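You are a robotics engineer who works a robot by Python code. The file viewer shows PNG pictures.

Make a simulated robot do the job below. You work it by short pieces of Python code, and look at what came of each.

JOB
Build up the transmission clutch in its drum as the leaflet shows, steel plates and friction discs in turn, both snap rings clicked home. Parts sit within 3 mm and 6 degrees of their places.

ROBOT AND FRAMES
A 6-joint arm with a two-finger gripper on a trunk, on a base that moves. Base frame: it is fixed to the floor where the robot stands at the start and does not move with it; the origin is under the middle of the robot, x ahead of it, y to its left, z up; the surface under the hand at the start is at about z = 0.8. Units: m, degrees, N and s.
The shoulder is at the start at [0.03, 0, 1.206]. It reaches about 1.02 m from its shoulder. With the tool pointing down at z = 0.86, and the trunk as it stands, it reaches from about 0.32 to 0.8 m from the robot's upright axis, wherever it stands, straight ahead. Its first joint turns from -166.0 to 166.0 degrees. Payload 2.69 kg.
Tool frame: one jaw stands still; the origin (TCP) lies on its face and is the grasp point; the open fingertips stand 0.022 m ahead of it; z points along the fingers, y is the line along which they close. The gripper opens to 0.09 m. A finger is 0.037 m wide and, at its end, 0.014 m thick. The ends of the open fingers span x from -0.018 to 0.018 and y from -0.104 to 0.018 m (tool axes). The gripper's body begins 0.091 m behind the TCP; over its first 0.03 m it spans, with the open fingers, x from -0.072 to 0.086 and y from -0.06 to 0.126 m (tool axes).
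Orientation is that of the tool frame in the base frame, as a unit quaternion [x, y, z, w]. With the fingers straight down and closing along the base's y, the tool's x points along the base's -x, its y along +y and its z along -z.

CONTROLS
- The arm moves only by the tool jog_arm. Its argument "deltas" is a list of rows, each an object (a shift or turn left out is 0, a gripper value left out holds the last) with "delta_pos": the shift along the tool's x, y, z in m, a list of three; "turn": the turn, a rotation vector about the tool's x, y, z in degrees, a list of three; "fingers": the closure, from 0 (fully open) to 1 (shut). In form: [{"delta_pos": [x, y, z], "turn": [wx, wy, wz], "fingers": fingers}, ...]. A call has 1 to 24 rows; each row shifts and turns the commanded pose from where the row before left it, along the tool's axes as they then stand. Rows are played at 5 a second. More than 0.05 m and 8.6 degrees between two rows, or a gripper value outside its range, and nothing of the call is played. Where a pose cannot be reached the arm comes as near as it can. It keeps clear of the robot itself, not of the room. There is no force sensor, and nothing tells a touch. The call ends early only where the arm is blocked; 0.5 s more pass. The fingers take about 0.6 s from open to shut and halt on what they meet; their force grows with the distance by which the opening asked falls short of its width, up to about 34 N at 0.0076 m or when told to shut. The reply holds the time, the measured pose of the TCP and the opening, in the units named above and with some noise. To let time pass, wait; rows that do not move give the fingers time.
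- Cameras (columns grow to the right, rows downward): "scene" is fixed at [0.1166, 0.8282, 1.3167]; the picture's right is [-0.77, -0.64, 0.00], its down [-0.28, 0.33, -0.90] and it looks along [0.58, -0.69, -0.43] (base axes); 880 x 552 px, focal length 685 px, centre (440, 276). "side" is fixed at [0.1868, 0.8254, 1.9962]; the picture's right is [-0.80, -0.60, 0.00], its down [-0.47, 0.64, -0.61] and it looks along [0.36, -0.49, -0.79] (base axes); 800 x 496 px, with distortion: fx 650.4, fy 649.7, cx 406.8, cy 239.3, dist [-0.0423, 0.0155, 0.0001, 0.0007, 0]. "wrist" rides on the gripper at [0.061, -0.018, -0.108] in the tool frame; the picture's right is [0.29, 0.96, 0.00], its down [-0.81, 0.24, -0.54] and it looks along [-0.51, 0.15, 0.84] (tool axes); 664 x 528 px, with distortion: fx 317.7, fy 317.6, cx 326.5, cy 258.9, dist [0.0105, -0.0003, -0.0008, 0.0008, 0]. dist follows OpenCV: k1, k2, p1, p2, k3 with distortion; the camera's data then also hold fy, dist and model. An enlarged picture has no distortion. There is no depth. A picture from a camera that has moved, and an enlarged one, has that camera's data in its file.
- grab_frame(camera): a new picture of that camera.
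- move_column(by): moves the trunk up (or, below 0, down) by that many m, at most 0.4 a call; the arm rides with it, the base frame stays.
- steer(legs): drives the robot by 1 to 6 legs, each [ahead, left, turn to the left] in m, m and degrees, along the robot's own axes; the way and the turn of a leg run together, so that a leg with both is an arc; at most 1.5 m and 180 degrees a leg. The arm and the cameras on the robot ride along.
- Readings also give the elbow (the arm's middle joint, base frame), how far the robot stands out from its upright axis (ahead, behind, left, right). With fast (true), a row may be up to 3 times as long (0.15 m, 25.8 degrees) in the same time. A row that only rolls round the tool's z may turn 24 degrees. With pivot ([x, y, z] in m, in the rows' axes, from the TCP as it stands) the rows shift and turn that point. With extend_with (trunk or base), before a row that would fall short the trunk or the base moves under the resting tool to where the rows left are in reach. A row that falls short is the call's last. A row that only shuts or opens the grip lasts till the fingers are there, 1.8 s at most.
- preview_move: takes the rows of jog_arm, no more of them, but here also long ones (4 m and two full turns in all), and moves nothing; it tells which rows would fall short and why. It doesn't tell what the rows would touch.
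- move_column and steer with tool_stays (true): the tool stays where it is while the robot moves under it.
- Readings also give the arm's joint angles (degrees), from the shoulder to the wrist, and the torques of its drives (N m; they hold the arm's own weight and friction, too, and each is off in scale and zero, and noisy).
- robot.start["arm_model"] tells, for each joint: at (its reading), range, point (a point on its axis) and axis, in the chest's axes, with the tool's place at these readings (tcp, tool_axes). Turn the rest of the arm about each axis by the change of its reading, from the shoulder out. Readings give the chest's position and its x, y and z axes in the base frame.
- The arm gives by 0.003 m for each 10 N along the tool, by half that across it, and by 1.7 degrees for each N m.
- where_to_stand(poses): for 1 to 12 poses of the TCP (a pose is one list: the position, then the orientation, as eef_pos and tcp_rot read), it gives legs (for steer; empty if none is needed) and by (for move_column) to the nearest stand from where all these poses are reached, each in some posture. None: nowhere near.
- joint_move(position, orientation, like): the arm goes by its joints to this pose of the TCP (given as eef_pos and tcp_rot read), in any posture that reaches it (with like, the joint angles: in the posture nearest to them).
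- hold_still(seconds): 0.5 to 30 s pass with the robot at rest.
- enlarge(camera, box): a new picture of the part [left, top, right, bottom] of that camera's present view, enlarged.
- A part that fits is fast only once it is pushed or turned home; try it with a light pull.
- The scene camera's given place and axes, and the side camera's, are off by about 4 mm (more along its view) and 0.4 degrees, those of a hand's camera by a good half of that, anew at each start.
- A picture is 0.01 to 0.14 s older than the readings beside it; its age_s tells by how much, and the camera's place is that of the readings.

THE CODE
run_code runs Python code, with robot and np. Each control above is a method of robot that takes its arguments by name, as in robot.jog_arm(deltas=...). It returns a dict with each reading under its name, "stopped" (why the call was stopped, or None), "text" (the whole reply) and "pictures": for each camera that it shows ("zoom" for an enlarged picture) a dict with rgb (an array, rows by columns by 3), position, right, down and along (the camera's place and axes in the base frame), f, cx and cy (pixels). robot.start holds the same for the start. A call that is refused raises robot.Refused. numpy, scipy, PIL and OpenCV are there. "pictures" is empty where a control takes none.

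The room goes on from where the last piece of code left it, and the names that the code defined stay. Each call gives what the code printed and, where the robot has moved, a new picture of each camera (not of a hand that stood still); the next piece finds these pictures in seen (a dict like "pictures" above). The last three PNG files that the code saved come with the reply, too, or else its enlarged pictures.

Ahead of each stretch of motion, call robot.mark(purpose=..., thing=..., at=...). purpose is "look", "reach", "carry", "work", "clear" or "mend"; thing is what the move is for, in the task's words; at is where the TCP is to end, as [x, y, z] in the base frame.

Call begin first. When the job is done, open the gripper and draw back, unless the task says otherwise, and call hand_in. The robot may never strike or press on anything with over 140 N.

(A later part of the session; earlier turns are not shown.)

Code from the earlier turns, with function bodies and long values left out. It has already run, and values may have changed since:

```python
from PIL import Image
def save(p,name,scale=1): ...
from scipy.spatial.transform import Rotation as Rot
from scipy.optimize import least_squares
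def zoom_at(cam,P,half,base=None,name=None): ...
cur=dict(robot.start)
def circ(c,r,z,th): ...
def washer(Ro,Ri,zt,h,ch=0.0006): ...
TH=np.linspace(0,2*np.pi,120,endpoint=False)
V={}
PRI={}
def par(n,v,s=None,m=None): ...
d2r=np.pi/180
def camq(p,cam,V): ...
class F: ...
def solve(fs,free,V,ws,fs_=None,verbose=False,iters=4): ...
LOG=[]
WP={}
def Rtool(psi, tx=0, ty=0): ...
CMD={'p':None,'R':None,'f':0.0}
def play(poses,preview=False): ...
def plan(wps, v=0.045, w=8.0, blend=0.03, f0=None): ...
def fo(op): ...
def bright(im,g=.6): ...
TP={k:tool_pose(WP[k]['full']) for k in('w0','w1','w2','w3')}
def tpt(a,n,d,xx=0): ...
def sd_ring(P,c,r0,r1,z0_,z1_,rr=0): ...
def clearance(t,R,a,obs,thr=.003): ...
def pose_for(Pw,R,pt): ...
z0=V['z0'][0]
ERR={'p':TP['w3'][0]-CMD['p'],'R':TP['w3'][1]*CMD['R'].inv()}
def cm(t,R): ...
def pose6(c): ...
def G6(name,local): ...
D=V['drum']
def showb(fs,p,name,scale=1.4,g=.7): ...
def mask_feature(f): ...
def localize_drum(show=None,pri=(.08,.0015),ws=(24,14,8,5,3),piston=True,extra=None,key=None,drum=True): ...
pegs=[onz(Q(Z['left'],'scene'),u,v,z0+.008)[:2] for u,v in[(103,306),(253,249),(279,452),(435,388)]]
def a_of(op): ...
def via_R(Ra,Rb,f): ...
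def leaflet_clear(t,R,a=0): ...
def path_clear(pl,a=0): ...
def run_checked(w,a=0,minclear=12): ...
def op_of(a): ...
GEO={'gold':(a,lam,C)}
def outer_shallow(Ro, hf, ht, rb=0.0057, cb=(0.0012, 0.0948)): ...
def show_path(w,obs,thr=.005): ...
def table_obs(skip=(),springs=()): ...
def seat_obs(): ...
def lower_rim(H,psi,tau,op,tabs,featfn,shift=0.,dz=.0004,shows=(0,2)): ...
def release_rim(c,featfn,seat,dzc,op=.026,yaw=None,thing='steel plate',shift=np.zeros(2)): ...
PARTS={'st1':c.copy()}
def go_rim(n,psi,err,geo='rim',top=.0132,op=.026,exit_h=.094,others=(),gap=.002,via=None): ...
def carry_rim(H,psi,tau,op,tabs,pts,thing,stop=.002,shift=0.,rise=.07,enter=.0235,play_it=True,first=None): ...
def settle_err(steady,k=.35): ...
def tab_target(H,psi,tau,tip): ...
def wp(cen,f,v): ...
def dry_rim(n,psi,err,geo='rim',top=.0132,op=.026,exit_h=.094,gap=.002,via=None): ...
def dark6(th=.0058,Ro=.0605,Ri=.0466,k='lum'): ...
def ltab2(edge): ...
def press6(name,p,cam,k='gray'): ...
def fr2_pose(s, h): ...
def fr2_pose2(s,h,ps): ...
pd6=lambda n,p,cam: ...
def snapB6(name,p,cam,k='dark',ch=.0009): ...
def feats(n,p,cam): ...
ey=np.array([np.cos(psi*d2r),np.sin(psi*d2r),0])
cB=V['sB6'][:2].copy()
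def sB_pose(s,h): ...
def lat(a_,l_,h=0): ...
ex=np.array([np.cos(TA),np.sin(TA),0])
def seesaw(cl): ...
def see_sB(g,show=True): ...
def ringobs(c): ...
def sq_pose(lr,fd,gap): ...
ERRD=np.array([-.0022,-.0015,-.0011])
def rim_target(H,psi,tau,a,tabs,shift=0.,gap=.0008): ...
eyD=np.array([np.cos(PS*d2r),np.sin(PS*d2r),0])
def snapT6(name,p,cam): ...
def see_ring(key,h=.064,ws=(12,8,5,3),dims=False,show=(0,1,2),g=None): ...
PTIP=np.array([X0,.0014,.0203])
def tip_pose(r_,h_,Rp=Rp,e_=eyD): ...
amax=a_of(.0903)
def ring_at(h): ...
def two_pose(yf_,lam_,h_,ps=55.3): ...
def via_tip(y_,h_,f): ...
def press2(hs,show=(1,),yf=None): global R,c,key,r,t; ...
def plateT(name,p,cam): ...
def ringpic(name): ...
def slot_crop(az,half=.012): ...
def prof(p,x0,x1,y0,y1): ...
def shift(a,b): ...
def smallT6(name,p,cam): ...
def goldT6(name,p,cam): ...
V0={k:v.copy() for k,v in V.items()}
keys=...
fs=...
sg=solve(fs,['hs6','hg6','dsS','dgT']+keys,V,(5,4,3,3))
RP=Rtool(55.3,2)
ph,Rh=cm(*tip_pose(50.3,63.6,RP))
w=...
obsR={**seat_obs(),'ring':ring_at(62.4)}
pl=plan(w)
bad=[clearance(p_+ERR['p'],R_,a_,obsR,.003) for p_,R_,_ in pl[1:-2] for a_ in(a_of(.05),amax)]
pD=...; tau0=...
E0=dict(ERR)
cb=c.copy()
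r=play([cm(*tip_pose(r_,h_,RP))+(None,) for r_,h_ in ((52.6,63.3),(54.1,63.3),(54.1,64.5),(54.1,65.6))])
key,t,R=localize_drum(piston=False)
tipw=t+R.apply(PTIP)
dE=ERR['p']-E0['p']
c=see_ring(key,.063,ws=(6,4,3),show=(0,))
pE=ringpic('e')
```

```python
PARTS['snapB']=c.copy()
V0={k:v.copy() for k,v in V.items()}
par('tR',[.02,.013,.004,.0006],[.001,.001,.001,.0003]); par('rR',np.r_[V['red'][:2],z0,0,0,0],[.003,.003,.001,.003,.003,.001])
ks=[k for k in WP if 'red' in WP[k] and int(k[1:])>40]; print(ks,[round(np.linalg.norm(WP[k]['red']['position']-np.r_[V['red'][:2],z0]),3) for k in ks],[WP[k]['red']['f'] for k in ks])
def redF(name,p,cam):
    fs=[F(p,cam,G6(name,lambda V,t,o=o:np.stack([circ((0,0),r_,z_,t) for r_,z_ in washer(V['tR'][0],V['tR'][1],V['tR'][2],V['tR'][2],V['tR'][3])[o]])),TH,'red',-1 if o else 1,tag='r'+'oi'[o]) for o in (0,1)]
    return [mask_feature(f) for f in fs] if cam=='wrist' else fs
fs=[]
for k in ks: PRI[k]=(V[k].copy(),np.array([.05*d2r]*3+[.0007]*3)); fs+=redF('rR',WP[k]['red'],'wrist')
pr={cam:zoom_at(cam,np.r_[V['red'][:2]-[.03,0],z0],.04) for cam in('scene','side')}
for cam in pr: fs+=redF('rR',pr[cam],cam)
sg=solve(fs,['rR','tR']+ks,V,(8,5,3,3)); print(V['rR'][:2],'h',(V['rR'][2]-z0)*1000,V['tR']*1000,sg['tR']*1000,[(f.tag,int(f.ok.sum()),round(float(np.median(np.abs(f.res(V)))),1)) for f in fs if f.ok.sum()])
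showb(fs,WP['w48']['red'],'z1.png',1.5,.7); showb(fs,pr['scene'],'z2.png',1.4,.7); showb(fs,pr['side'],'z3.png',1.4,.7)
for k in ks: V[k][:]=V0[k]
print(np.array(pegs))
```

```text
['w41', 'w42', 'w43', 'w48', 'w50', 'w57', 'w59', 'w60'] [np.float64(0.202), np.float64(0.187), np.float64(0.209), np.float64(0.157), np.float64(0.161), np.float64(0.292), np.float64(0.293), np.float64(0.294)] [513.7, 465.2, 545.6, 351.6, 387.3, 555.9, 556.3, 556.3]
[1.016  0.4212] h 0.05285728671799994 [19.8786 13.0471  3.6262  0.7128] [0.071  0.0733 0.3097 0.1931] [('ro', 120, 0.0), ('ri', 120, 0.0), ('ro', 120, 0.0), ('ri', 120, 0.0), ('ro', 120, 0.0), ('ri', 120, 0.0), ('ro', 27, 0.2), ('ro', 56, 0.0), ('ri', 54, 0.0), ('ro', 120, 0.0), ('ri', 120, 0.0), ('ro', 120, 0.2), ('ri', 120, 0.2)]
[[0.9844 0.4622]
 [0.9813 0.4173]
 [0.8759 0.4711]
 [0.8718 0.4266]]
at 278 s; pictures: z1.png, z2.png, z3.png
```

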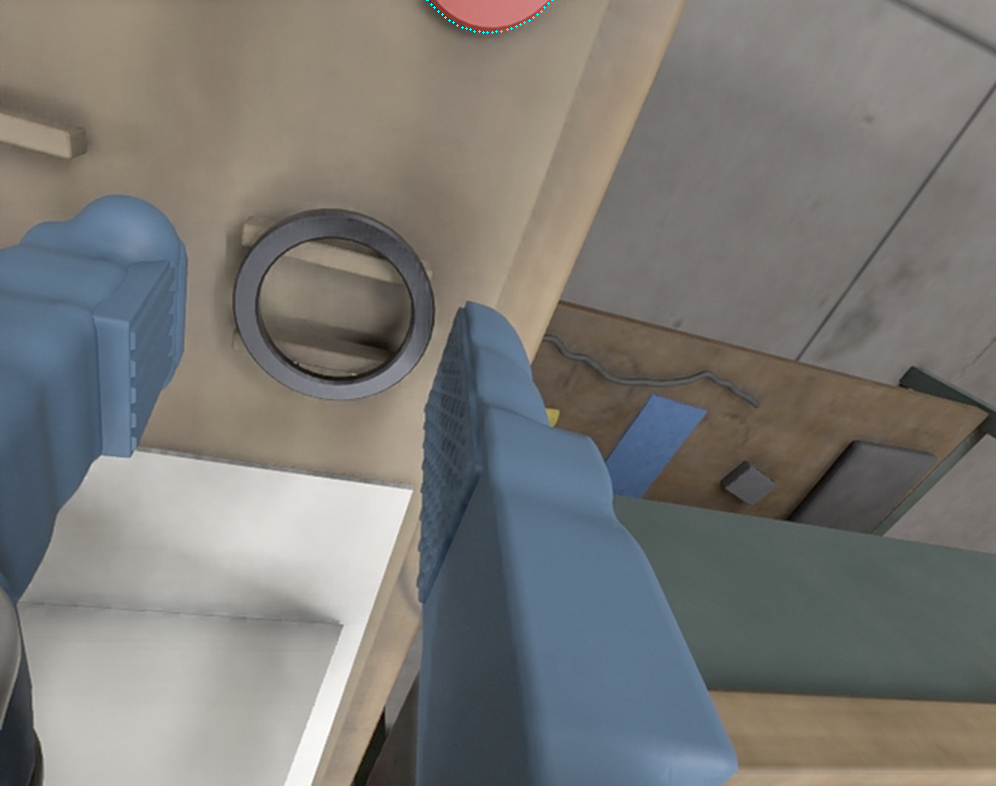

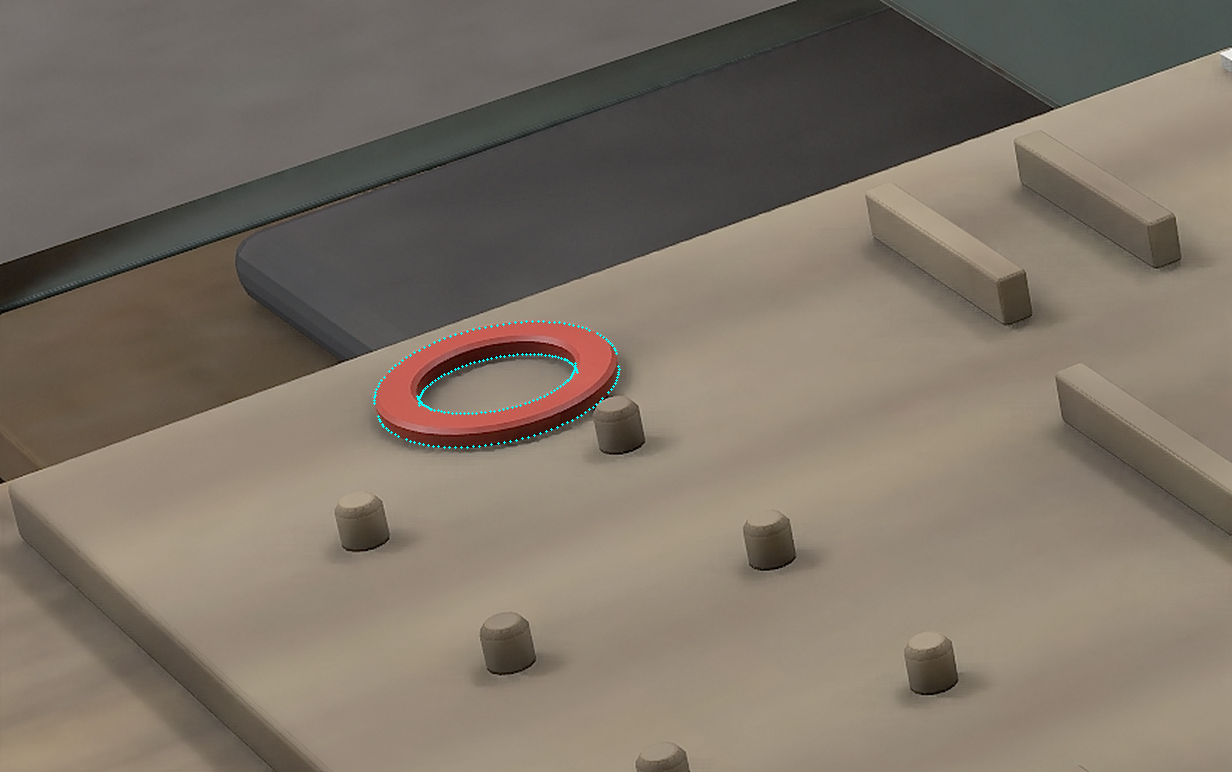

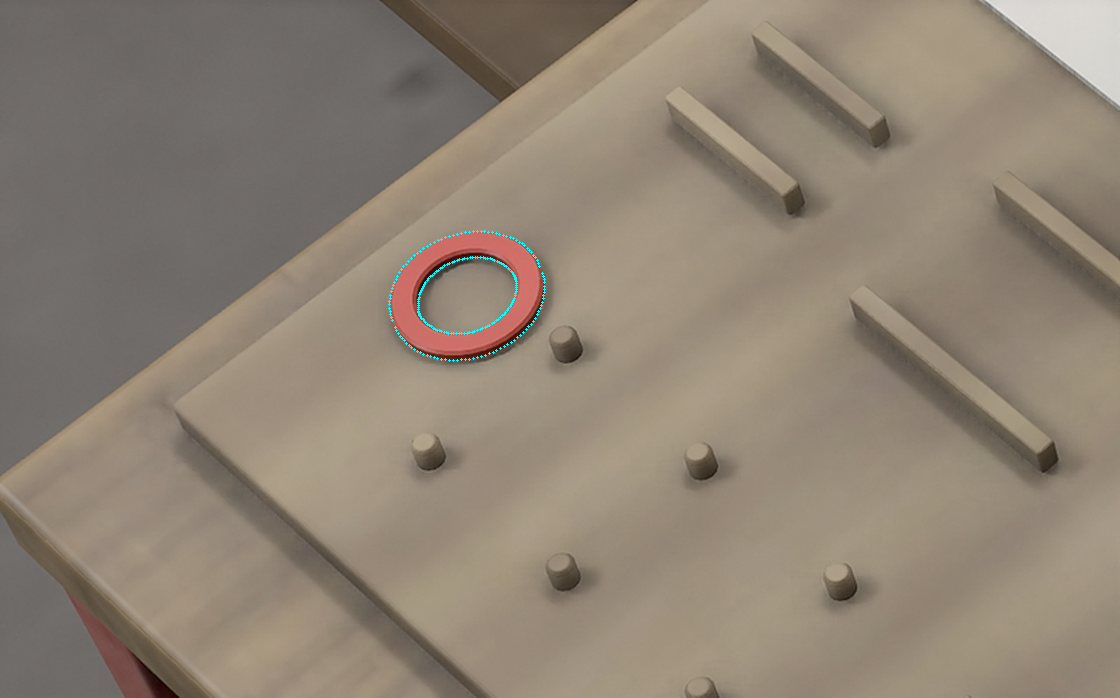

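```python
V0={k:v.copy() for k,v in V.items()}
def depth_info(top_c,n_,a_):
    B=tpt(a_,.0012,.0948); return 'thumb lowest below top %.2f'%(((top_c-B)@n_+.0057)*1000),'fixed tip below top %.2f'%(((top_c-PTIP)@n_)*1000),'thumb centre radial %.2f'%(np.linalg.norm((B-top_c)-((B-top_c)@n_)*n_)*1000)
for g_ in ('snapS','gold'):
    a_,l_,C_=GEO[g_]; print(g_,'open',op_of(a_),depth_info(C_,np.array([0,np.sin(l_*d2r),-np.cos(l_*d2r)]),a_))
for k in ('w50','w51'):
    t_,R_=TP[k]; p=WP[k]['full']; q=dict(p)
    par('rS',np.r_[t_+R_.apply(GEO['snapS'][2])-[0,0,.0049],0,0,0],[.003,.003,.003,.05,.05,.001])
    pp=WP[k]['drum'] if 'drum' in WP[k] else WP[k]['red']; fs=[]
    for o in (0,1):
        fs.append(mask_feature(F(pp,'wrist',G6('rS',lambda V,t,o=o:circ((0,0),V['tS'][o]+(1 if o else -1)*V['tS'][3],V['tS'][2],t)[None]),TH,'lum',-1 if o else 1,mincon=5,tag='top%d'%o)))
        if k=='w50': fs.append(mask_feature(F(pp,'wrist',G6('rS',lambda V,t,o=o:np.stack([circ((0,0),r_,z_,t) for r_,z_ in washer(V['tS'][0],V['tS'][1],V['tS'][2],V['tS'][2],V['tS'][3])[o]])),TH,'dark',-1 if o else 1,tag='sil%d'%o)))
    sg=solve(fs,['rS'],V,(8,5,3,3)); p_,Rr=pose6(V['rS']); top=R_.inv().apply(p_+Rr.apply([0,0,V['tS'][2]])-t_); n_=R_.inv().apply(Rr.apply([0,0,1]))
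    print(k,top*1000,(V['rS'][3:5]/d2r).round(1),sg['rS'][:3]*1000,depth_info(top,n_,a_of(.0516)),[(f.tag,int(f.ok.sum())) for f in fs]); showb(fs,pp,'z%d.png'%(1 if k=='w50' else 2),1.5,.7)
for hf,ht in ((3.4,3.4),(3.0,3.6),(2.5,3.6)):
    print(hf,ht,outer_shallow(.02,hf/1000,ht/1000))
a_,l_,C_=outer_shallow(.02,.0032,.0035)
for ps in (0,45,60,85.3,110):
    Rr=Rtool(ps,-l_); tt=pose_for(np.r_[V['red'][:2],z0+.0036],Rr,C_); wr=tt-Rr.apply([0,0,.168])
    o=robot.where_to_stand(poses=[[float(v) for v in np.r_[tt,Rr.as_quat()]]]); print(ps,'wrist',wr.round(3),o['text'][:200],clearance(tt,Rr,a_of(.048),table_obs(skip=('red',)),.004),leaflet_clear(tt,Rr,a_))
```

```text
snapS open 0.0514886327300033 ('thumb lowest below top 5.50', 'fixed tip below top 3.40', 'thumb centre radial 32.70')
gold open 0.08252180028369455 ('thumb lowest below top 6.40', 'fixed tip below top 3.43', 'thumb centre radial 49.13')
w50 [  2.5554 -25.2101  13.5056] [-0.7 -0. ] [0.0875 0.2367 0.526 ] ('thumb lowest below top 5.41', 'fixed tip below top 3.36', 'thumb centre radial 33.05') [('top0', 59), ('sil0', 96), ('top1', 104), ('sil1', 119)]
w51 [  0.9838 -24.1263  13.0649] [-0.5 -0. ] [0.4841 0.8356 1.5403] ('thumb lowest below top 4.82', 'fixed tip below top 4.78', 'thumb centre radial 34.00') [('top0', 24), ('top1', 27)]
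3.4 3.4 (np.float64(-1.0488884138308372), np.float64(6.281897270183898), array([ 0.0006, -0.0185,  0.0147]))
3.0 3.6 (np.float64(-1.0435686512401599), np.float64(7.033671948664098), array([ 0.0006, -0.0184,  0.0148]))
2.5 3.6 (np.float64(-1.0972431997737944), np.float64(7.678912946085513), array([ 0.0006, -0.0184,  0.0151]))
0 wrist [1.013 0.421 1.002] legs: [[1.2, 0.225, 0.0]]
by: 0.0 {'fpad-board': 0.4, 'tpad-pegs': -3.3, 'tpad-board': 3.5, 'ttip-pegs': -7.8, 'ttip-board': -0.9, 'tbody-pegs': -1.9, 'tcap-pegs': -7.8, 'tcap-board': -0.7} (96, 'forearm', 0.791)
45 wrist [1.014 0.419 1.002] legs: [[1.2, 0.225, 0.0]]
by: 0.0 {'fpad-board': 0.4, 'tpad-board': 3.5, 'ttip-pegs': 2.2, 'ttip-board': -0.9, 'tcap-pegs': 1.8, 'tcap-board': -0.7} (89, 'forearm', 0.794)
60 wrist [1.015 0.419 1.002] legs: [[1.2, 0.225, 0.0]]
by: 0.0 {'fpad-board': 0.4, 'tpad-board': 3.5, 'ttip-board': -0.9, 'tcap-board': -0.7} (87, 'forearm', 0.796)
85.3 wrist [1.016 0.418 1.002] legs: [[1.2, 0.225, 0.0]]
by: 0.0 {'fpad-board': 0.4, 'tpad-board': 3.5, 'ttip-board': -0.9, 'tcap-board': -0.7} (86, 'forearm', 0.801)
110 wrist [1.018 0.419 1.002] legs: [[1.2, 0.225, 0.0]]
by: 0.0 {'fpad-board': 0.4, 'tpad-board': 3.5, 'ttip-board': -0.9, 'tcap-board': -0.7} (86, 'wcam', 0.805)
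at 278 s; pictures: scene, wrist, side, z1.png, z2.png
```

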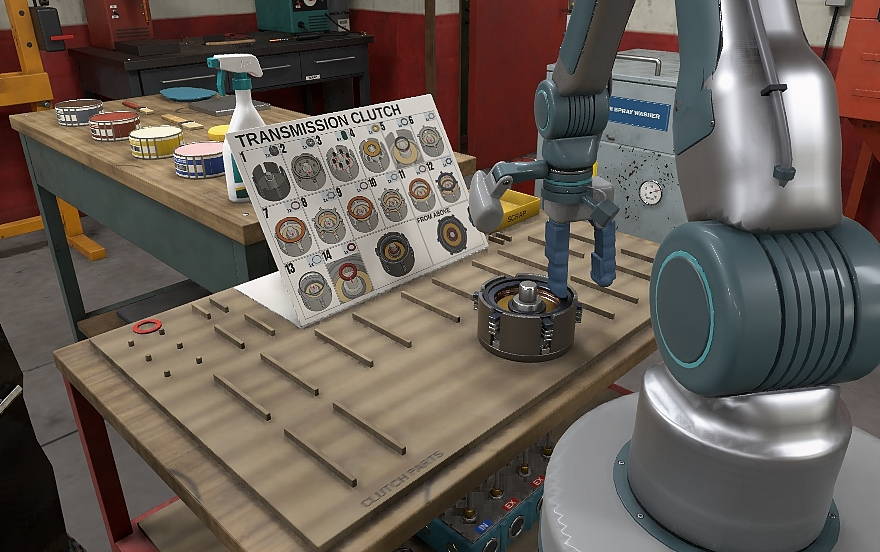

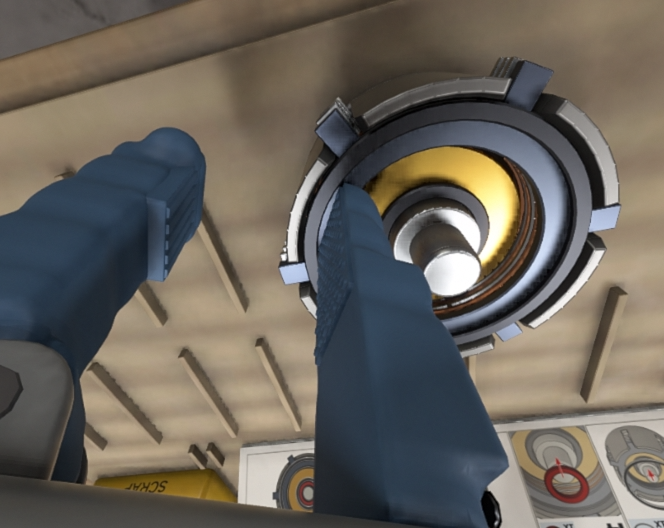

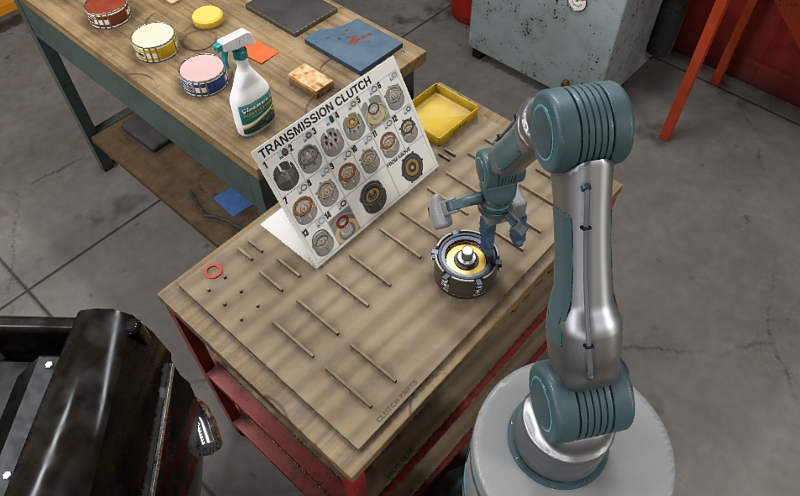

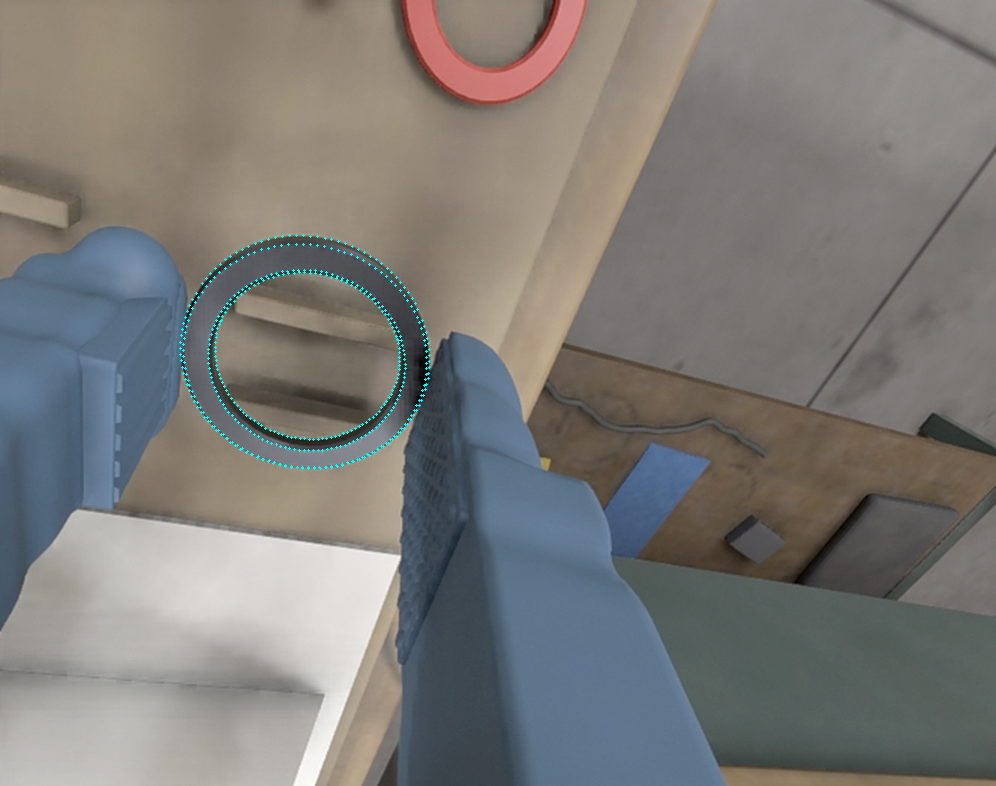

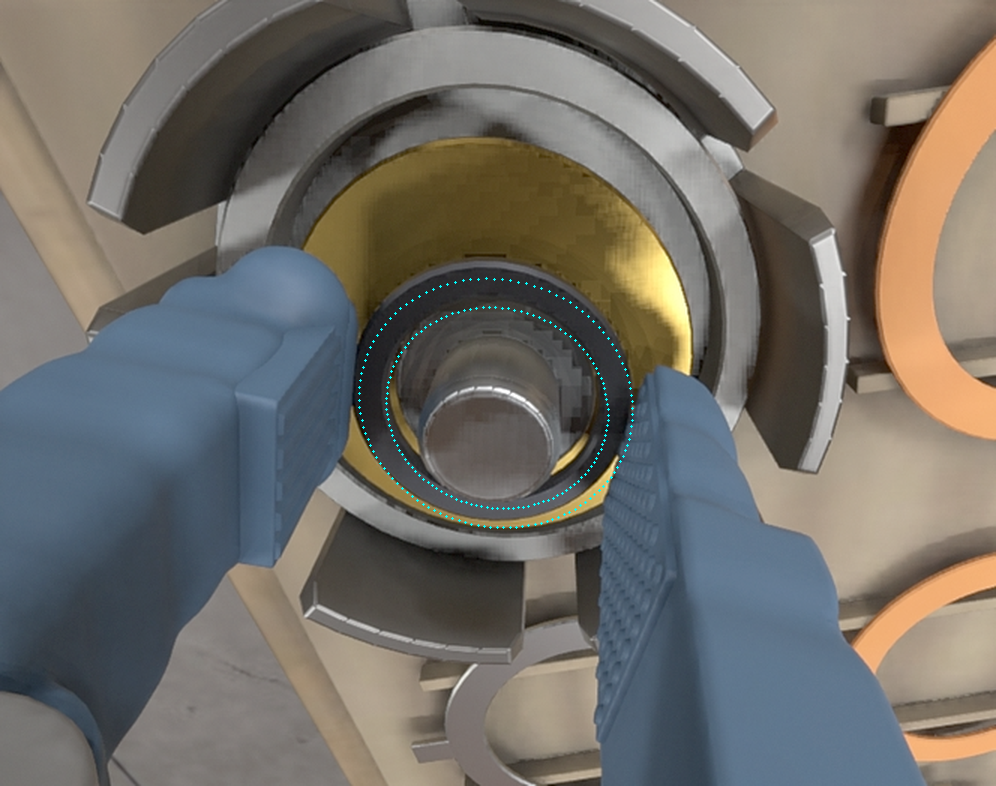

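```python
print([ (l['clock'],l['robot x, y, heading']) for i,l in enumerate(LOG) if i and abs(l['robot x, y, heading'][1]-LOG[i-1]['robot x, y, heading'][1])>.002])
def bp(p,cam,uv,h):
    q=camq(p,cam,V); uv=np.atleast_2d(uv); d=q['along']+((uv[:,0]-q['cx'])/q['f'])[:,None]*q['right']+((uv[:,1]-q['cy'])/q['f'])[:,None]*q['down']; return q['position']+d*((z0+h-q['position'][2])/d[:,2])[:,None]
for cam,pts,sc_ in (('scene',[(12,484),(300,742),(330,364),(900,165)],1.4),('side',[(176,406),(470,680),(400,232),(690,10)],1.4)):
    P=bp(pr[cam],cam,np.array(pts)/sc_,0); print(cam,[(round((p_[:2]-cB)@ex[:2]*1000,1),round((p_[:2]-cB)@ey[:2]*1000,1)) for p_ in P])
P=bp(pr['side'],'side',np.array([(427,441),(565,334),(701,450),(563,561),(840,571)])/1.4,.0085); print(P[:,:2].round(4))
print('red',((V['red'][:2]-cB)@ex[:2]*1000).round(1),((V['red'][:2]-cB)@ey[:2]*1000).round(1))
def red_pose(cxy,ps,lam_,tilt,off,gap=0.,hc=.0004):
    # pad's lower corner hc above the board; the ring touches the pad 'off' from its middle; tilt leans the hand toward the robot
    R0=Rtool(ps,-lam_); e_=np.array([np.cos(ps*d2r),np.sin(ps*d2r),0]); xw=np.cross(e_,[0,0,-1.]); s_=np.sign(xw[0])
    Rr=Rot.from_rotvec(np.cross([0,0,1.],-s_*xw)*tilt*d2r)*R0
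    tt=np.r_[cxy,z0]+e_*(.02+gap)+s_*xw*off-Rr.apply(PTIP); low=min((tt+Rr.apply(PTIP+[sx*.0184,0,0]))[2] for sx in(-1,1)); return tt+[0,0,z0+hc-low],Rr
sh=np.array([.2172,.3415,1.0855])
for ps,lam_,tilt,off in ((265.3,4,15,.012),(265.3,8,15,.012),(265.3,8,18,.012),(-82,8,8,.008)):
    for cxy in (V['red'][:2],V['red'][:2]+ey[:2]*.057):
        tt,Rr=red_pose(cxy,ps,lam_,tilt,off); wr=tt-Rr.apply([0,0,.168]); print(ps,lam_,tilt,'wrist',wr.round(3),'d %.3f'%np.linalg.norm(wr-sh),leaflet_clear(tt,Rr,a_of(.07)))
```

```text
[(96.9, [0.1839, 0.3452, -0.1])]
scene [(np.float64(446.0), np.float64(109.0)), (np.float64(330.5), np.float64(108.5)), (np.float64(448.4), np.float64(53.1)), (np.float64(447.0), np.float64(-55.1))]
side [(np.float64(446.6), np.float64(108.6)), (np.float64(323.5), np.float64(109.5)), (np.float64(447.9), np.float64(35.2)), (np.float64(448.7), np.float64(-64.6))]
[[0.9857 0.4613]
 [0.9819 0.4166]
 [0.9274 0.4208]
 [0.931  0.4655]
 [0.8729 0.4254]]
red 416.6 36.7
265.3 4 15 wrist [0.978 0.419 1.001] d 0.770 (22, 'gray', 0.748)
265.3 4 15 wrist [0.983 0.476 1.001] d 0.782 (78, 'gray', 0.761)
265.3 8 15 wrist [0.98  0.432 0.999] d 0.773 (30, 'gray', 0.752)
265.3 8 15 wrist [0.985 0.489 0.999] d 0.786 (86, 'gray', 0.766)
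265.3 8 18 wrist [0.971 0.433 0.998] d 0.764 (30, 'gray', 0.739)
265.3 8 18 wrist [0.975 0.489 0.998] d 0.777 (86, 'gray', 0.754)
-82 8 8 wrist [0.997 0.426 1.002] d 0.788 (20, 'gray', 0.773)
-82 8 8 wrist [1.001 0.483 1.002] d 0.801 (76, 'gray', 0.787)
at 278 s; pictures: none, as the robot has not moved
```

```python
AM=robot.start['arm_model']; JJ=[0,1,3,4,5,6]
def fk(q):
    Rm=Rot.identity(); pm=np.zeros(3)
    for j,qq in zip(JJ,q):
        ax=np.array(AM['axis'][j]); ax=ax/np.linalg.norm(ax); pt=np.array(AM['point'][j]); Rj=Rot.from_rotvec(ax*(qq-AM['at'][j])*d2r)
        pm=pm+Rm.apply(pt-Rj.apply(pt)); Rm=Rm*Rj
    return np.array([.1895,.3418,1.0853])+pm+Rm.apply(AM['tcp']),Rm*Rot.from_matrix(np.array(AM['tool_axes']).T)
def ik(t_,R_,q0):
    s=least_squares(lambda q:np.r_[(fk(q)[0]-t_)*10,(fk(q)[1]*R_.inv()).as_rotvec()],q0); return s.x,np.linalg.norm(s.fun)
qn=np.array(cur['joint angles'])[JJ]; print(fk(qn)[0],cur['eef_pos'],ik(CMD['p']+ERR['p'],CMD['R'],qn))
pegs=[np.array(p_) for p_ in ([.9857,.4613],[.9819,.4166],[.9274,.4208],[.931,.4655],[.8729,.4254],[.8759,.4705])]
def board_sd(P):
    a_=(P[:,:2]-cB)@ex[:2]; l_=(P[:,:2]-cB)@ey[:2]; q=np.c_[a_-.447,l_-.109,P[:,2]-z0]; return np.linalg.norm(np.maximum(q,0),axis=1)+np.minimum(q.max(1),0)
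def red_obs(cxy=None):
    o=table_obs(skip=('red',)); o['board']=board_sd; o['cart']=lambda P:P[:,2]-(z0-.0145)
    if cxy is not None: o['red']=lambda P:sd_ring(P,cxy,.013,.02,z0,z0+.0036)
    return o
c0=V['red'][:2].copy(); q0=np.array([-6,70,30,0,60,-165.])
for ps in (260,263,266):
    e_=-np.array([np.cos(ps*d2r),np.sin(ps*d2r)]); c1=c0+e_*.0575
    for nm,cc,lam_,tilt in (('start',c0,4,11),('end',c1,12.5,12),('end',c1,12.5,13.5)):
        tt,Rr=red_pose(cc,ps,lam_,tilt,.0115); q,res=ik(tt,Rr,q0); print(ps,nm,tilt,q.round(1),round(res,4),leaflet_clear(tt,Rr,a_of(.05)),clearance(tt,Rr,a_of(.05),red_obs(),.004))
```

```text
[0.5392 0.0472 0.9018] [0.5398, 0.0474, 0.8986] (array([ 41.3991,  25.1654, 123.3612,  -4.06  ,  31.4022,  -3.6054]), np.float64(8.74615458022688e-09))
260 start 11 [  -6.4   73.9   36.1   -7.9   60.9 -159.9] 0.0 (29, 'gray', 0.765) {'fpad-board': 0.4, 'ttip-board': 2.6, 'tcap-board': 2.9}
260 end 12 [ -13.1   86.2   11.6  -16.7   74.4 -152.6] 0.0453 (104, 'gray', 0.795) {'fpad-board': 0.4}
260 end 13.5 [ -13.3   86.2   11.6  -17.4   74.4 -151.9] 0.0223 (104, 'gray', 0.789) {'fpad-board': 0.4}
263 start 11 [  -6.3   73.8   36.4   -7.4   60.3 -163.2] 0.0 (25, 'gray', 0.765) {'fpad-board': 0.4, 'ttip-board': 2.6, 'tcap-board': 2.9}
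263 end 12 [ -13.1   86.1   11.6  -16.4   74.7 -155.5] 0.0242 (100, 'gray', 0.789) {'fpad-board': 0.4}
263 end 13.5 [ -13.2   86.2   11.6  -17.    74.7 -154.9] 0.0007 (100, 'gray', 0.783) {'fpad-board': 0.4}
266 start 11 [  -6.1   73.6   36.7   -6.8   59.9 -166.6] 0.0 (21, 'gray', 0.764) {'fpad-board': 0.4, 'ttip-board': 2.6, 'tcap-board': 2.9}
266 end 12 [ -13.1   86.1   11.6  -16.    75.1 -158.5] 0.0031 (96, 'gray', 0.784) {'fpad-board': 0.4}
266 end 13.5 [ -13.2   79.8   25.   -17.3   67.2 -155.7] 0.0 (95, 'gray', 0.778) {'fpad-board': 0.4}
at 278 s; pictures: none, as the robot has not moved
```

```python
import inspect
for c in ('scene','side','wrist'):
    p=robot.grab_frame(camera=c)['pictures'][c]; save(p,'g_%s.png'%c)
```

```text
at 278 s; pictures: g_scene.png, g_side.png, g_wrist.png
```

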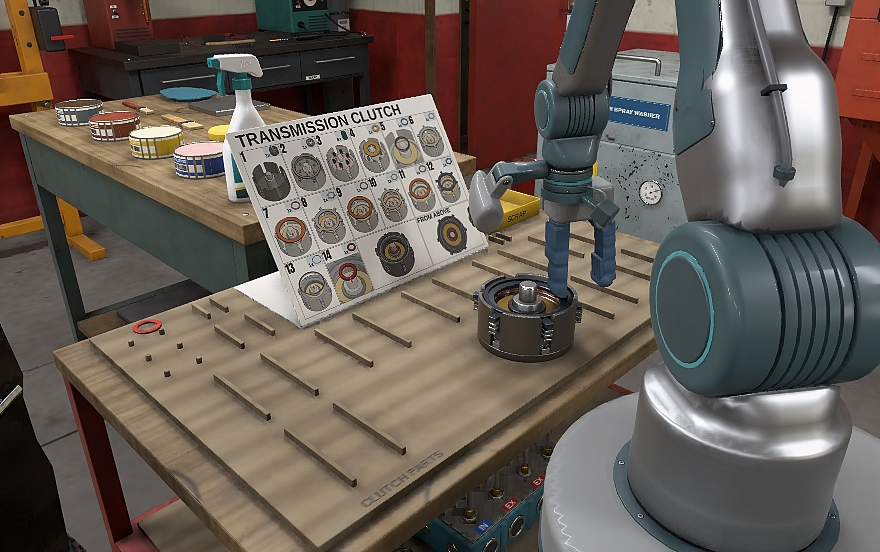

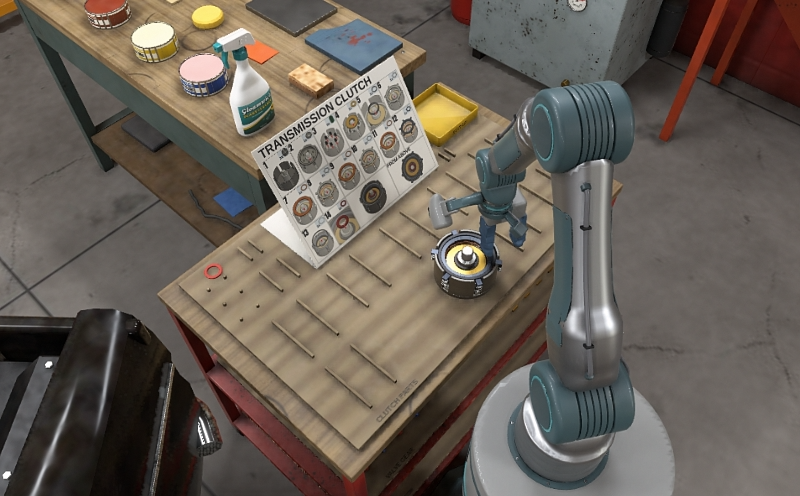

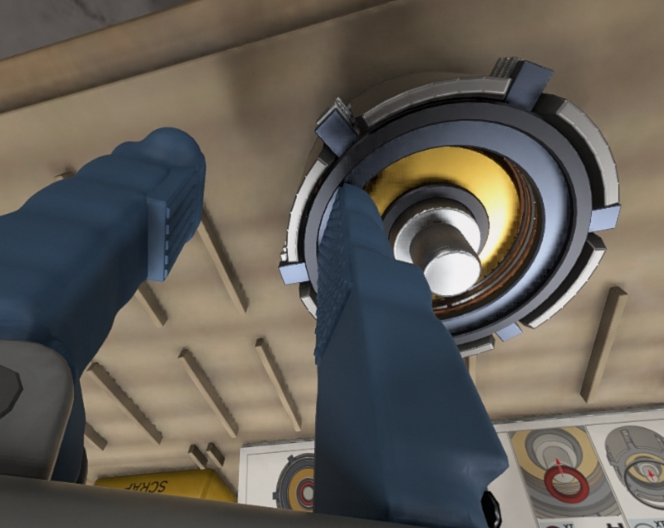

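```python
save(robot.enlarge(camera='scene',box=[290,205,490,330])['pictures']['zoom'],'z1.png')
save(robot.enlarge(camera='scene',box=[60,270,260,395])['pictures']['zoom'],'z2.png')
save(robot.enlarge(camera='side',box=[150,225,300,318])['pictures']['zoom'],'z3.png')
print(cur['joint angles'])
```

```text
[41.4, 24.7, 0.0, 123.9, -3.7, 31.0, -4.0]
at 278 s; pictures: z1.png, z2.png, z3.png
```

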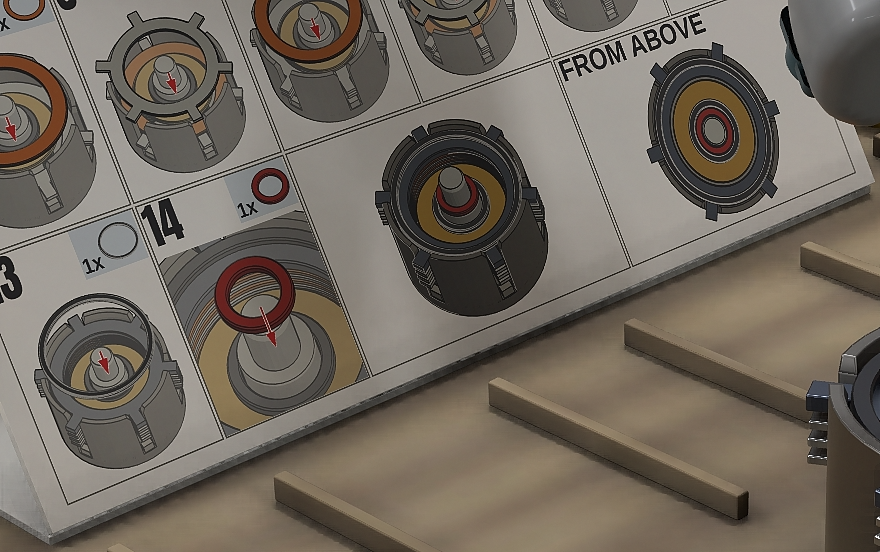

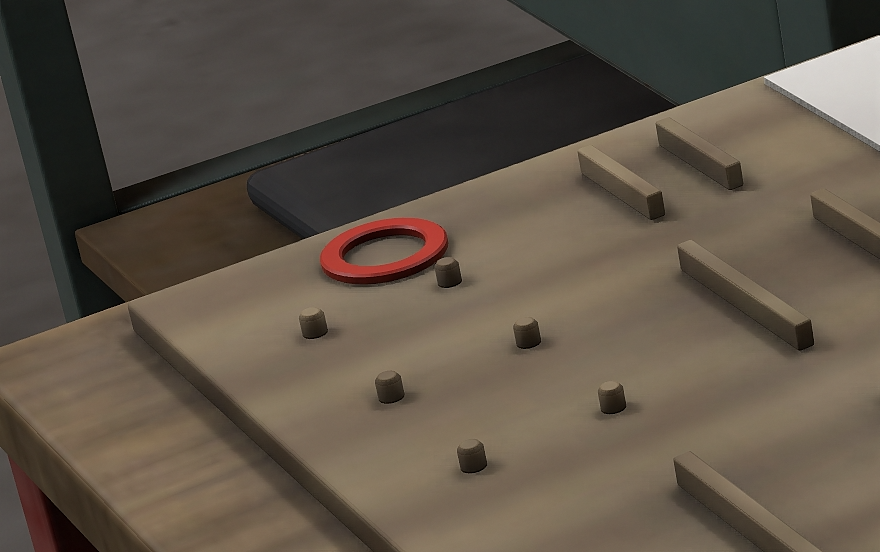

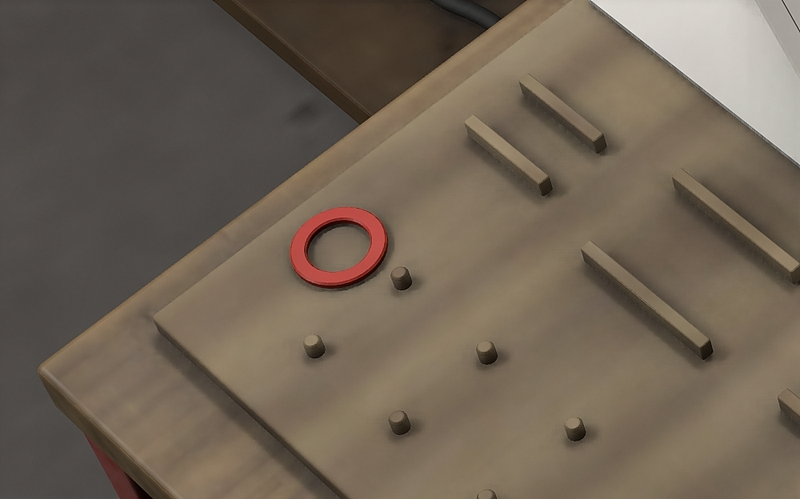

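```python
print(pegs); print({k:cur[k] for k in cur if k not in('text',)})
def red_track(sched,c0,n=24,lat_end=93.5,off=.011,hc=.0004):
    # sched(u)->(psi,lean,tilt,opening); ring goes along the pad's normal
    c=np.array(c0,float); out=[]; L=lat_end/1000-(c-cB)@ey[:2]
    for i in range(n+1):
        u=i/n; ps,lam,tl,op=sched(u); t_,R_=red_pose(c,ps,lam,tl,off,0,hc); out.append((c.copy(),t_,R_,op))
        nn=-R_.apply([0,1,0])[:2]; nn/=np.linalg.norm(nn); c=c+nn*(L/n)/(nn@ey[:2])
    return out
def rep_track(tr,step=2):
    q=np.array([-4,80,10,0,80,-160.])
    for c,t_,R_,op in tr[::step]:
        q,res=ik(t_,R_,q); cl=clearance(t_,R_,a_of(op),red_obs(c),.004); cl={k:v for k,v in cl.items() if not k.startswith('fpad-red')}
        print((c*1000).round(1),'lat %.1f'%((c-cB)@ey[:2]*1000),'peg %.1f'%(min(np.hypot(*(c-np.array(p_)[:2])) for p_ in pegs)*1000-24),q.round(0),'%.4f'%res,leaflet_clear(t_,R_,a_of(op)),cl)
sch=lambda u:(np.interp(u,[0,.6,1],[267,272,277]),np.interp(u,[0,.55,1],[4,5,11.5]),np.interp(u,[0,1],[9,10.5]),np.interp(u,[0,.8,1],[.056,.056,.048]))
tr=red_track(sch,V['red'][:2]); rep_track(tr)
```

```text
[array([0.9857, 0.4613]), array([0.9819, 0.4166]), array([0.9274, 0.4208]), array([0.931 , 0.4655]), array([0.8729, 0.4254]), array([0.8759, 0.4705])]
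{'stopped': None, 'clock': 278.4, 'eef_pos': [0.5398, 0.0474, 0.8986], 'tcp_rot': [0.295, 0.955, -0.016, -0.006], 'opening': 0.0497, 'joint angles': [41.4, 24.7, 0.0, 123.9, -3.7, 31.0, -4.0], 'joint torques': [5.23, -22.03, -0.07, -5.87, -1.12, 0.13, -0.23], 'elbow': [0.3691, 0.2067, 1.4386], "joints allow a turn about the tool's z of": [170.0, -170.0], 'trunk travel left (down, up)': [-0.155, 0.385], 'robot x, y, heading': [0.1839, 0.3449, -0.0], 'stands out': [0.496, 0.27, 0.27, 0.361], 'chest position': [0.1905, 0.3404, 1.0859], 'chest axes': [[1.0, -0.0024, -0.0029], [0.0024, 1.0, 0.001], [0.0029, -0.001, 1.0]]}
[1016.   421.3] lat 36.7 peg 10.4 [  -6.   95.   -7.   -5.   84. -171.] 0.0000 (20, 'gray', 0.772) {'fpad-board': 0.4, 'fbody-red': 4.0, 'ttip-board': 2.9, 'tcap-board': 3.4}
[1016.3  426. ] lat 41.5 peg 11.6 [  -6.   95.   -7.   -5.   84. -171.] 0.0000 (24, 'gray', 0.773) {'fpad-board': 0.4, 'fbody-red': 4.0, 'ttip-board': 2.7, 'tcap-board': 3.3}
[1016.5  430.7] lat 46.2 peg 13.4 [  -7.   94.   -7.   -6.   84. -171.] 0.0000 (28, 'gray', 0.773) {'fpad-board': 0.4, 'fbody-red': 4.0, 'ttip-board': 2.6, 'tcap-board': 3.1}
[1016.7  435.5] lat 50.9 peg 15.6 [  -7.   94.   -7.   -6.   84. -171.] 0.0000 (33, 'gray', 0.773) {'fpad-board': 0.4, 'fbody-red': 4.0, 'ttip-board': 2.4, 'tcap-board': 2.9}
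[1016.8  440.2] lat 55.7 peg 13.6 [  -7.   94.   -6.   -6.   83. -172.] 0.0000 (37, 'gray', 0.773) {'fpad-board': 0.4, 'fbody-red': 4.0, 'ttip-board': 2.2, 'tcap-board': 2.8}
[1016.9  444.9] lat 60.4 peg 11.2 [  -8.   94.   -6.   -6.   83. -172.] 0.0000 (41, 'gray', 0.773) {'fpad-board': 0.4, 'fbody-red': 4.0, 'ttip-board': 2.1, 'tcap-board': 2.6}
[1016.9  449.7] lat 65.1 peg 9.3 [  -8.   94.   -6.   -6.   83. -172.] 0.0000 (45, 'gray', 0.774) {'fpad-board': 0.4, 'fbody-red': 4.0, 'ttip-board': 1.9, 'tcap-board': 2.9}
[1016.8  454.4] lat 69.8 peg 7.9 [  -9.   94.   -6.   -7.   83. -172.] 0.0000 (51, 'gray', 0.774) {'fpad-board': 0.4, 'fbody-red': 4.0, 'ttip-board': 2.8}
[1016.7  459.2] lat 74.6 peg 7.1 [  -9.   94.   -5.   -8.   82. -172.] 0.0000 (57, 'gray', 0.775) {'fpad-board': 0.4, 'fbody-red': 3.9}
[1016.6  463.9] lat 79.3 peg 7.0 [ -10.   93.   -4.   -9.   82. -172.] 0.0000 (64, 'gray', 0.775) {'fpad-board': 0.4, 'fbody-red': 3.9}
[1016.4  468.7] lat 84.0 peg 7.6 [ -11.   93.   -4.  -10.   82. -173.] 0.0000 (70, 'gray', 0.776) {'fpad-board': 0.4, 'fbody-red': 3.8}
[1016.1  473.5] lat 88.8 peg 8.7 [ -12.   93.   -4.  -11.   81. -173.] 0.0000 (76, 'gray', 0.776) {'fpad-board': 0.4, 'fbody-red': 3.8}
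[1015.7  478.3] lat 93.5 peg 10.5 [ -12.   93.   -3.  -13.   81. -173.] 0.0000 (83, 'gray', 0.776) {'fpad-board': 0.4, 'fbody-red': 3.7}
at 278 s; pictures: none, as the robot has not moved
```

```python
print(AM['range'])
sch=lambda u:(np.interp(u,[0,.6,1],[264,269,273.5]),np.interp(u,[0,.55,1],[4,5,11.5]),np.interp(u,[0,1],[9,10.5]),np.interp(u,[0,.8,1],[.056,.056,.048]))
tr=red_track(sch,V['red'][:2]); rep_track(tr,3)
tH,RH=red_pose(V['red'][:2],264,4,9.5,.011,.005,.018); print(tH)
ERR['p']=ERRD.copy()
pA,_=tip_pose(49.5,66.5,RP); pB,_=tip_pose(49,105,RP); print(CMD['p']+ERR['p'],pA,pB)
w=[(*cm(pA,RP),None,.01),(*cm(pB,RP),None,.025),
   (*cm([.575,.13,z0+.15],Rtool(100,-2)),None),
   (*cm([.66,.30,z0+.15],Rtool(170,-3)),fo(.056)),
   (*cm([.80,.405,z0+.125],Rtool(228,-4)),None),
   (*cm([.96,.412,z0+.075],via_R(Rtool(228,-4),RH,.9)),None,.035),
   (*cm(tH+[-.012,0,.016],RH),None,.03),(*cm(tH,RH),None,.015)]
pl=plan(w); print(len(pl),path_clear(pl,a_of(.056)))
ob=seat_obs(); ob['bigring']=lambda P:sd_ring(P,D,.055,.0615,z0+.0623,z0+.0672); ob.update(red_obs(V['red'][:2])); ob.pop('board'); ob.pop('cart')
show_path(w,ob,.008)
print([leaflet_clear(p+ERR['p'],R_,10) for p,R_,_ in pl][::2])
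out=play(pl[:24],True)
```

```text
[[-164.0, 164.0], [-84.0, 118.0], [0.0, 0.0], [2.0, 147.0], [-164.0, 164.0], [-115.0, 115.0], [-172.0, 172.0]]
[1016.   421.3] lat 36.7 peg 10.4 [  -6.   95.   -7.   -6.   85. -167.] 0.0000 (24, 'gray', 0.773) {'fpad-board': 0.4, 'fbody-red': 4.0, 'ttip-board': 2.9, 'tcap-board': 3.4}
[1016.8  428.3] lat 43.8 peg 12.8 [  -7.   94.   -6.   -6.   84. -168.] 0.0000 (30, 'gray', 0.773) {'fpad-board': 0.4, 'fbody-red': 4.0, 'ttip-board': 2.6, 'tcap-board': 3.2}
[1017.4  435.4] lat 50.9 peg 16.2 [  -7.   94.   -5.   -6.   83. -168.] 0.0000 (36, 'gray', 0.774) {'fpad-board': 0.4, 'fbody-red': 4.0, 'ttip-board': 2.4, 'tcap-board': 2.9}
[1017.9  442.5] lat 58.0 peg 13.3 [  -8.   93.   -5.   -6.   83. -169.] 0.0000 (43, 'gray', 0.775) {'fpad-board': 0.4, 'fbody-red': 4.0, 'ttip-board': 2.2, 'tcap-board': 2.7}
[1018.4  449.6] lat 65.1 peg 10.7 [  -8.   93.   -4.   -7.   82. -169.] 0.0000 (49, 'gray', 0.776) {'fpad-board': 0.4, 'fbody-red': 4.0, 'ttip-board': 1.9, 'tcap-board': 3.0}
[1018.7  456.7] lat 72.2 peg 9.3 [  -9.   92.   -3.   -8.   82. -169.] 0.0000 (57, 'gray', 0.777) {'fpad-board': 0.4, 'fbody-red': 3.9}
[1018.8  463.8] lat 79.3 peg 9.2 [ -10.   92.   -0.  -10.   80. -169.] 0.0000 (67, 'gray', 0.779) {'fpad-board': 0.4, 'fbody-red': 3.9}
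[1018.9  470.9] lat 86.4 peg 10.5 [ -11.   91.    2.  -11.   79. -169.] 0.0000 (76, 'gray', 0.78) {'fpad-board': 0.4, 'fbody-red': 3.8}
[1018.8  478. ] lat 93.5 peg 13.1 [ -12.   89.    4.  -13.   78. -168.] 0.0000 (85, 'gray', 0.781) {'fpad-board': 0.4, 'fbody-red': 3.7}
[1.0207 0.3985 0.8553]
[0.54   0.0454 0.9   ] [0.5427 0.0491 0.9013] [0.543  0.0495 0.9398]
33 ((16, 'gray'), 0.769)
   70.6 50.0 {'fpad-stack': 7.1, 'fpad-bigring': 2.7}
[71, 92, 108, 112, 117, 121, 126, 130, 131, 131, 131, 131, 131, 131, 131, 131, 131, 128, 125, 121, 118, 115, 111, 108, 101, 90, 80, 70, 60, 50, 40, 28, 22]
[(210, 'gray', 0.439), (231, 'gray', 0.443), (255, 'gray', 0.438), (264, 'fingers', 0.436), (242, 'fingers', 0.436), (215, 'fingers', 0.438), (192, 'fingers', 0.445), (172, 'fingers', 0.456), (156, 'fingers', 0.471), (128, 'fingers', 0.503), (129, 'fingers', 0.54), (113, 'wcam', 0.577), (106, 'wcam', 0.617), (105, 'gray', 0.663), (29, 'gray', 0.709), (17, 'gray', 0.753), (17, 'gray', 0.769)]
24 rows: every row is in reach
at 278 s; pictures: scene, wrist, side
```

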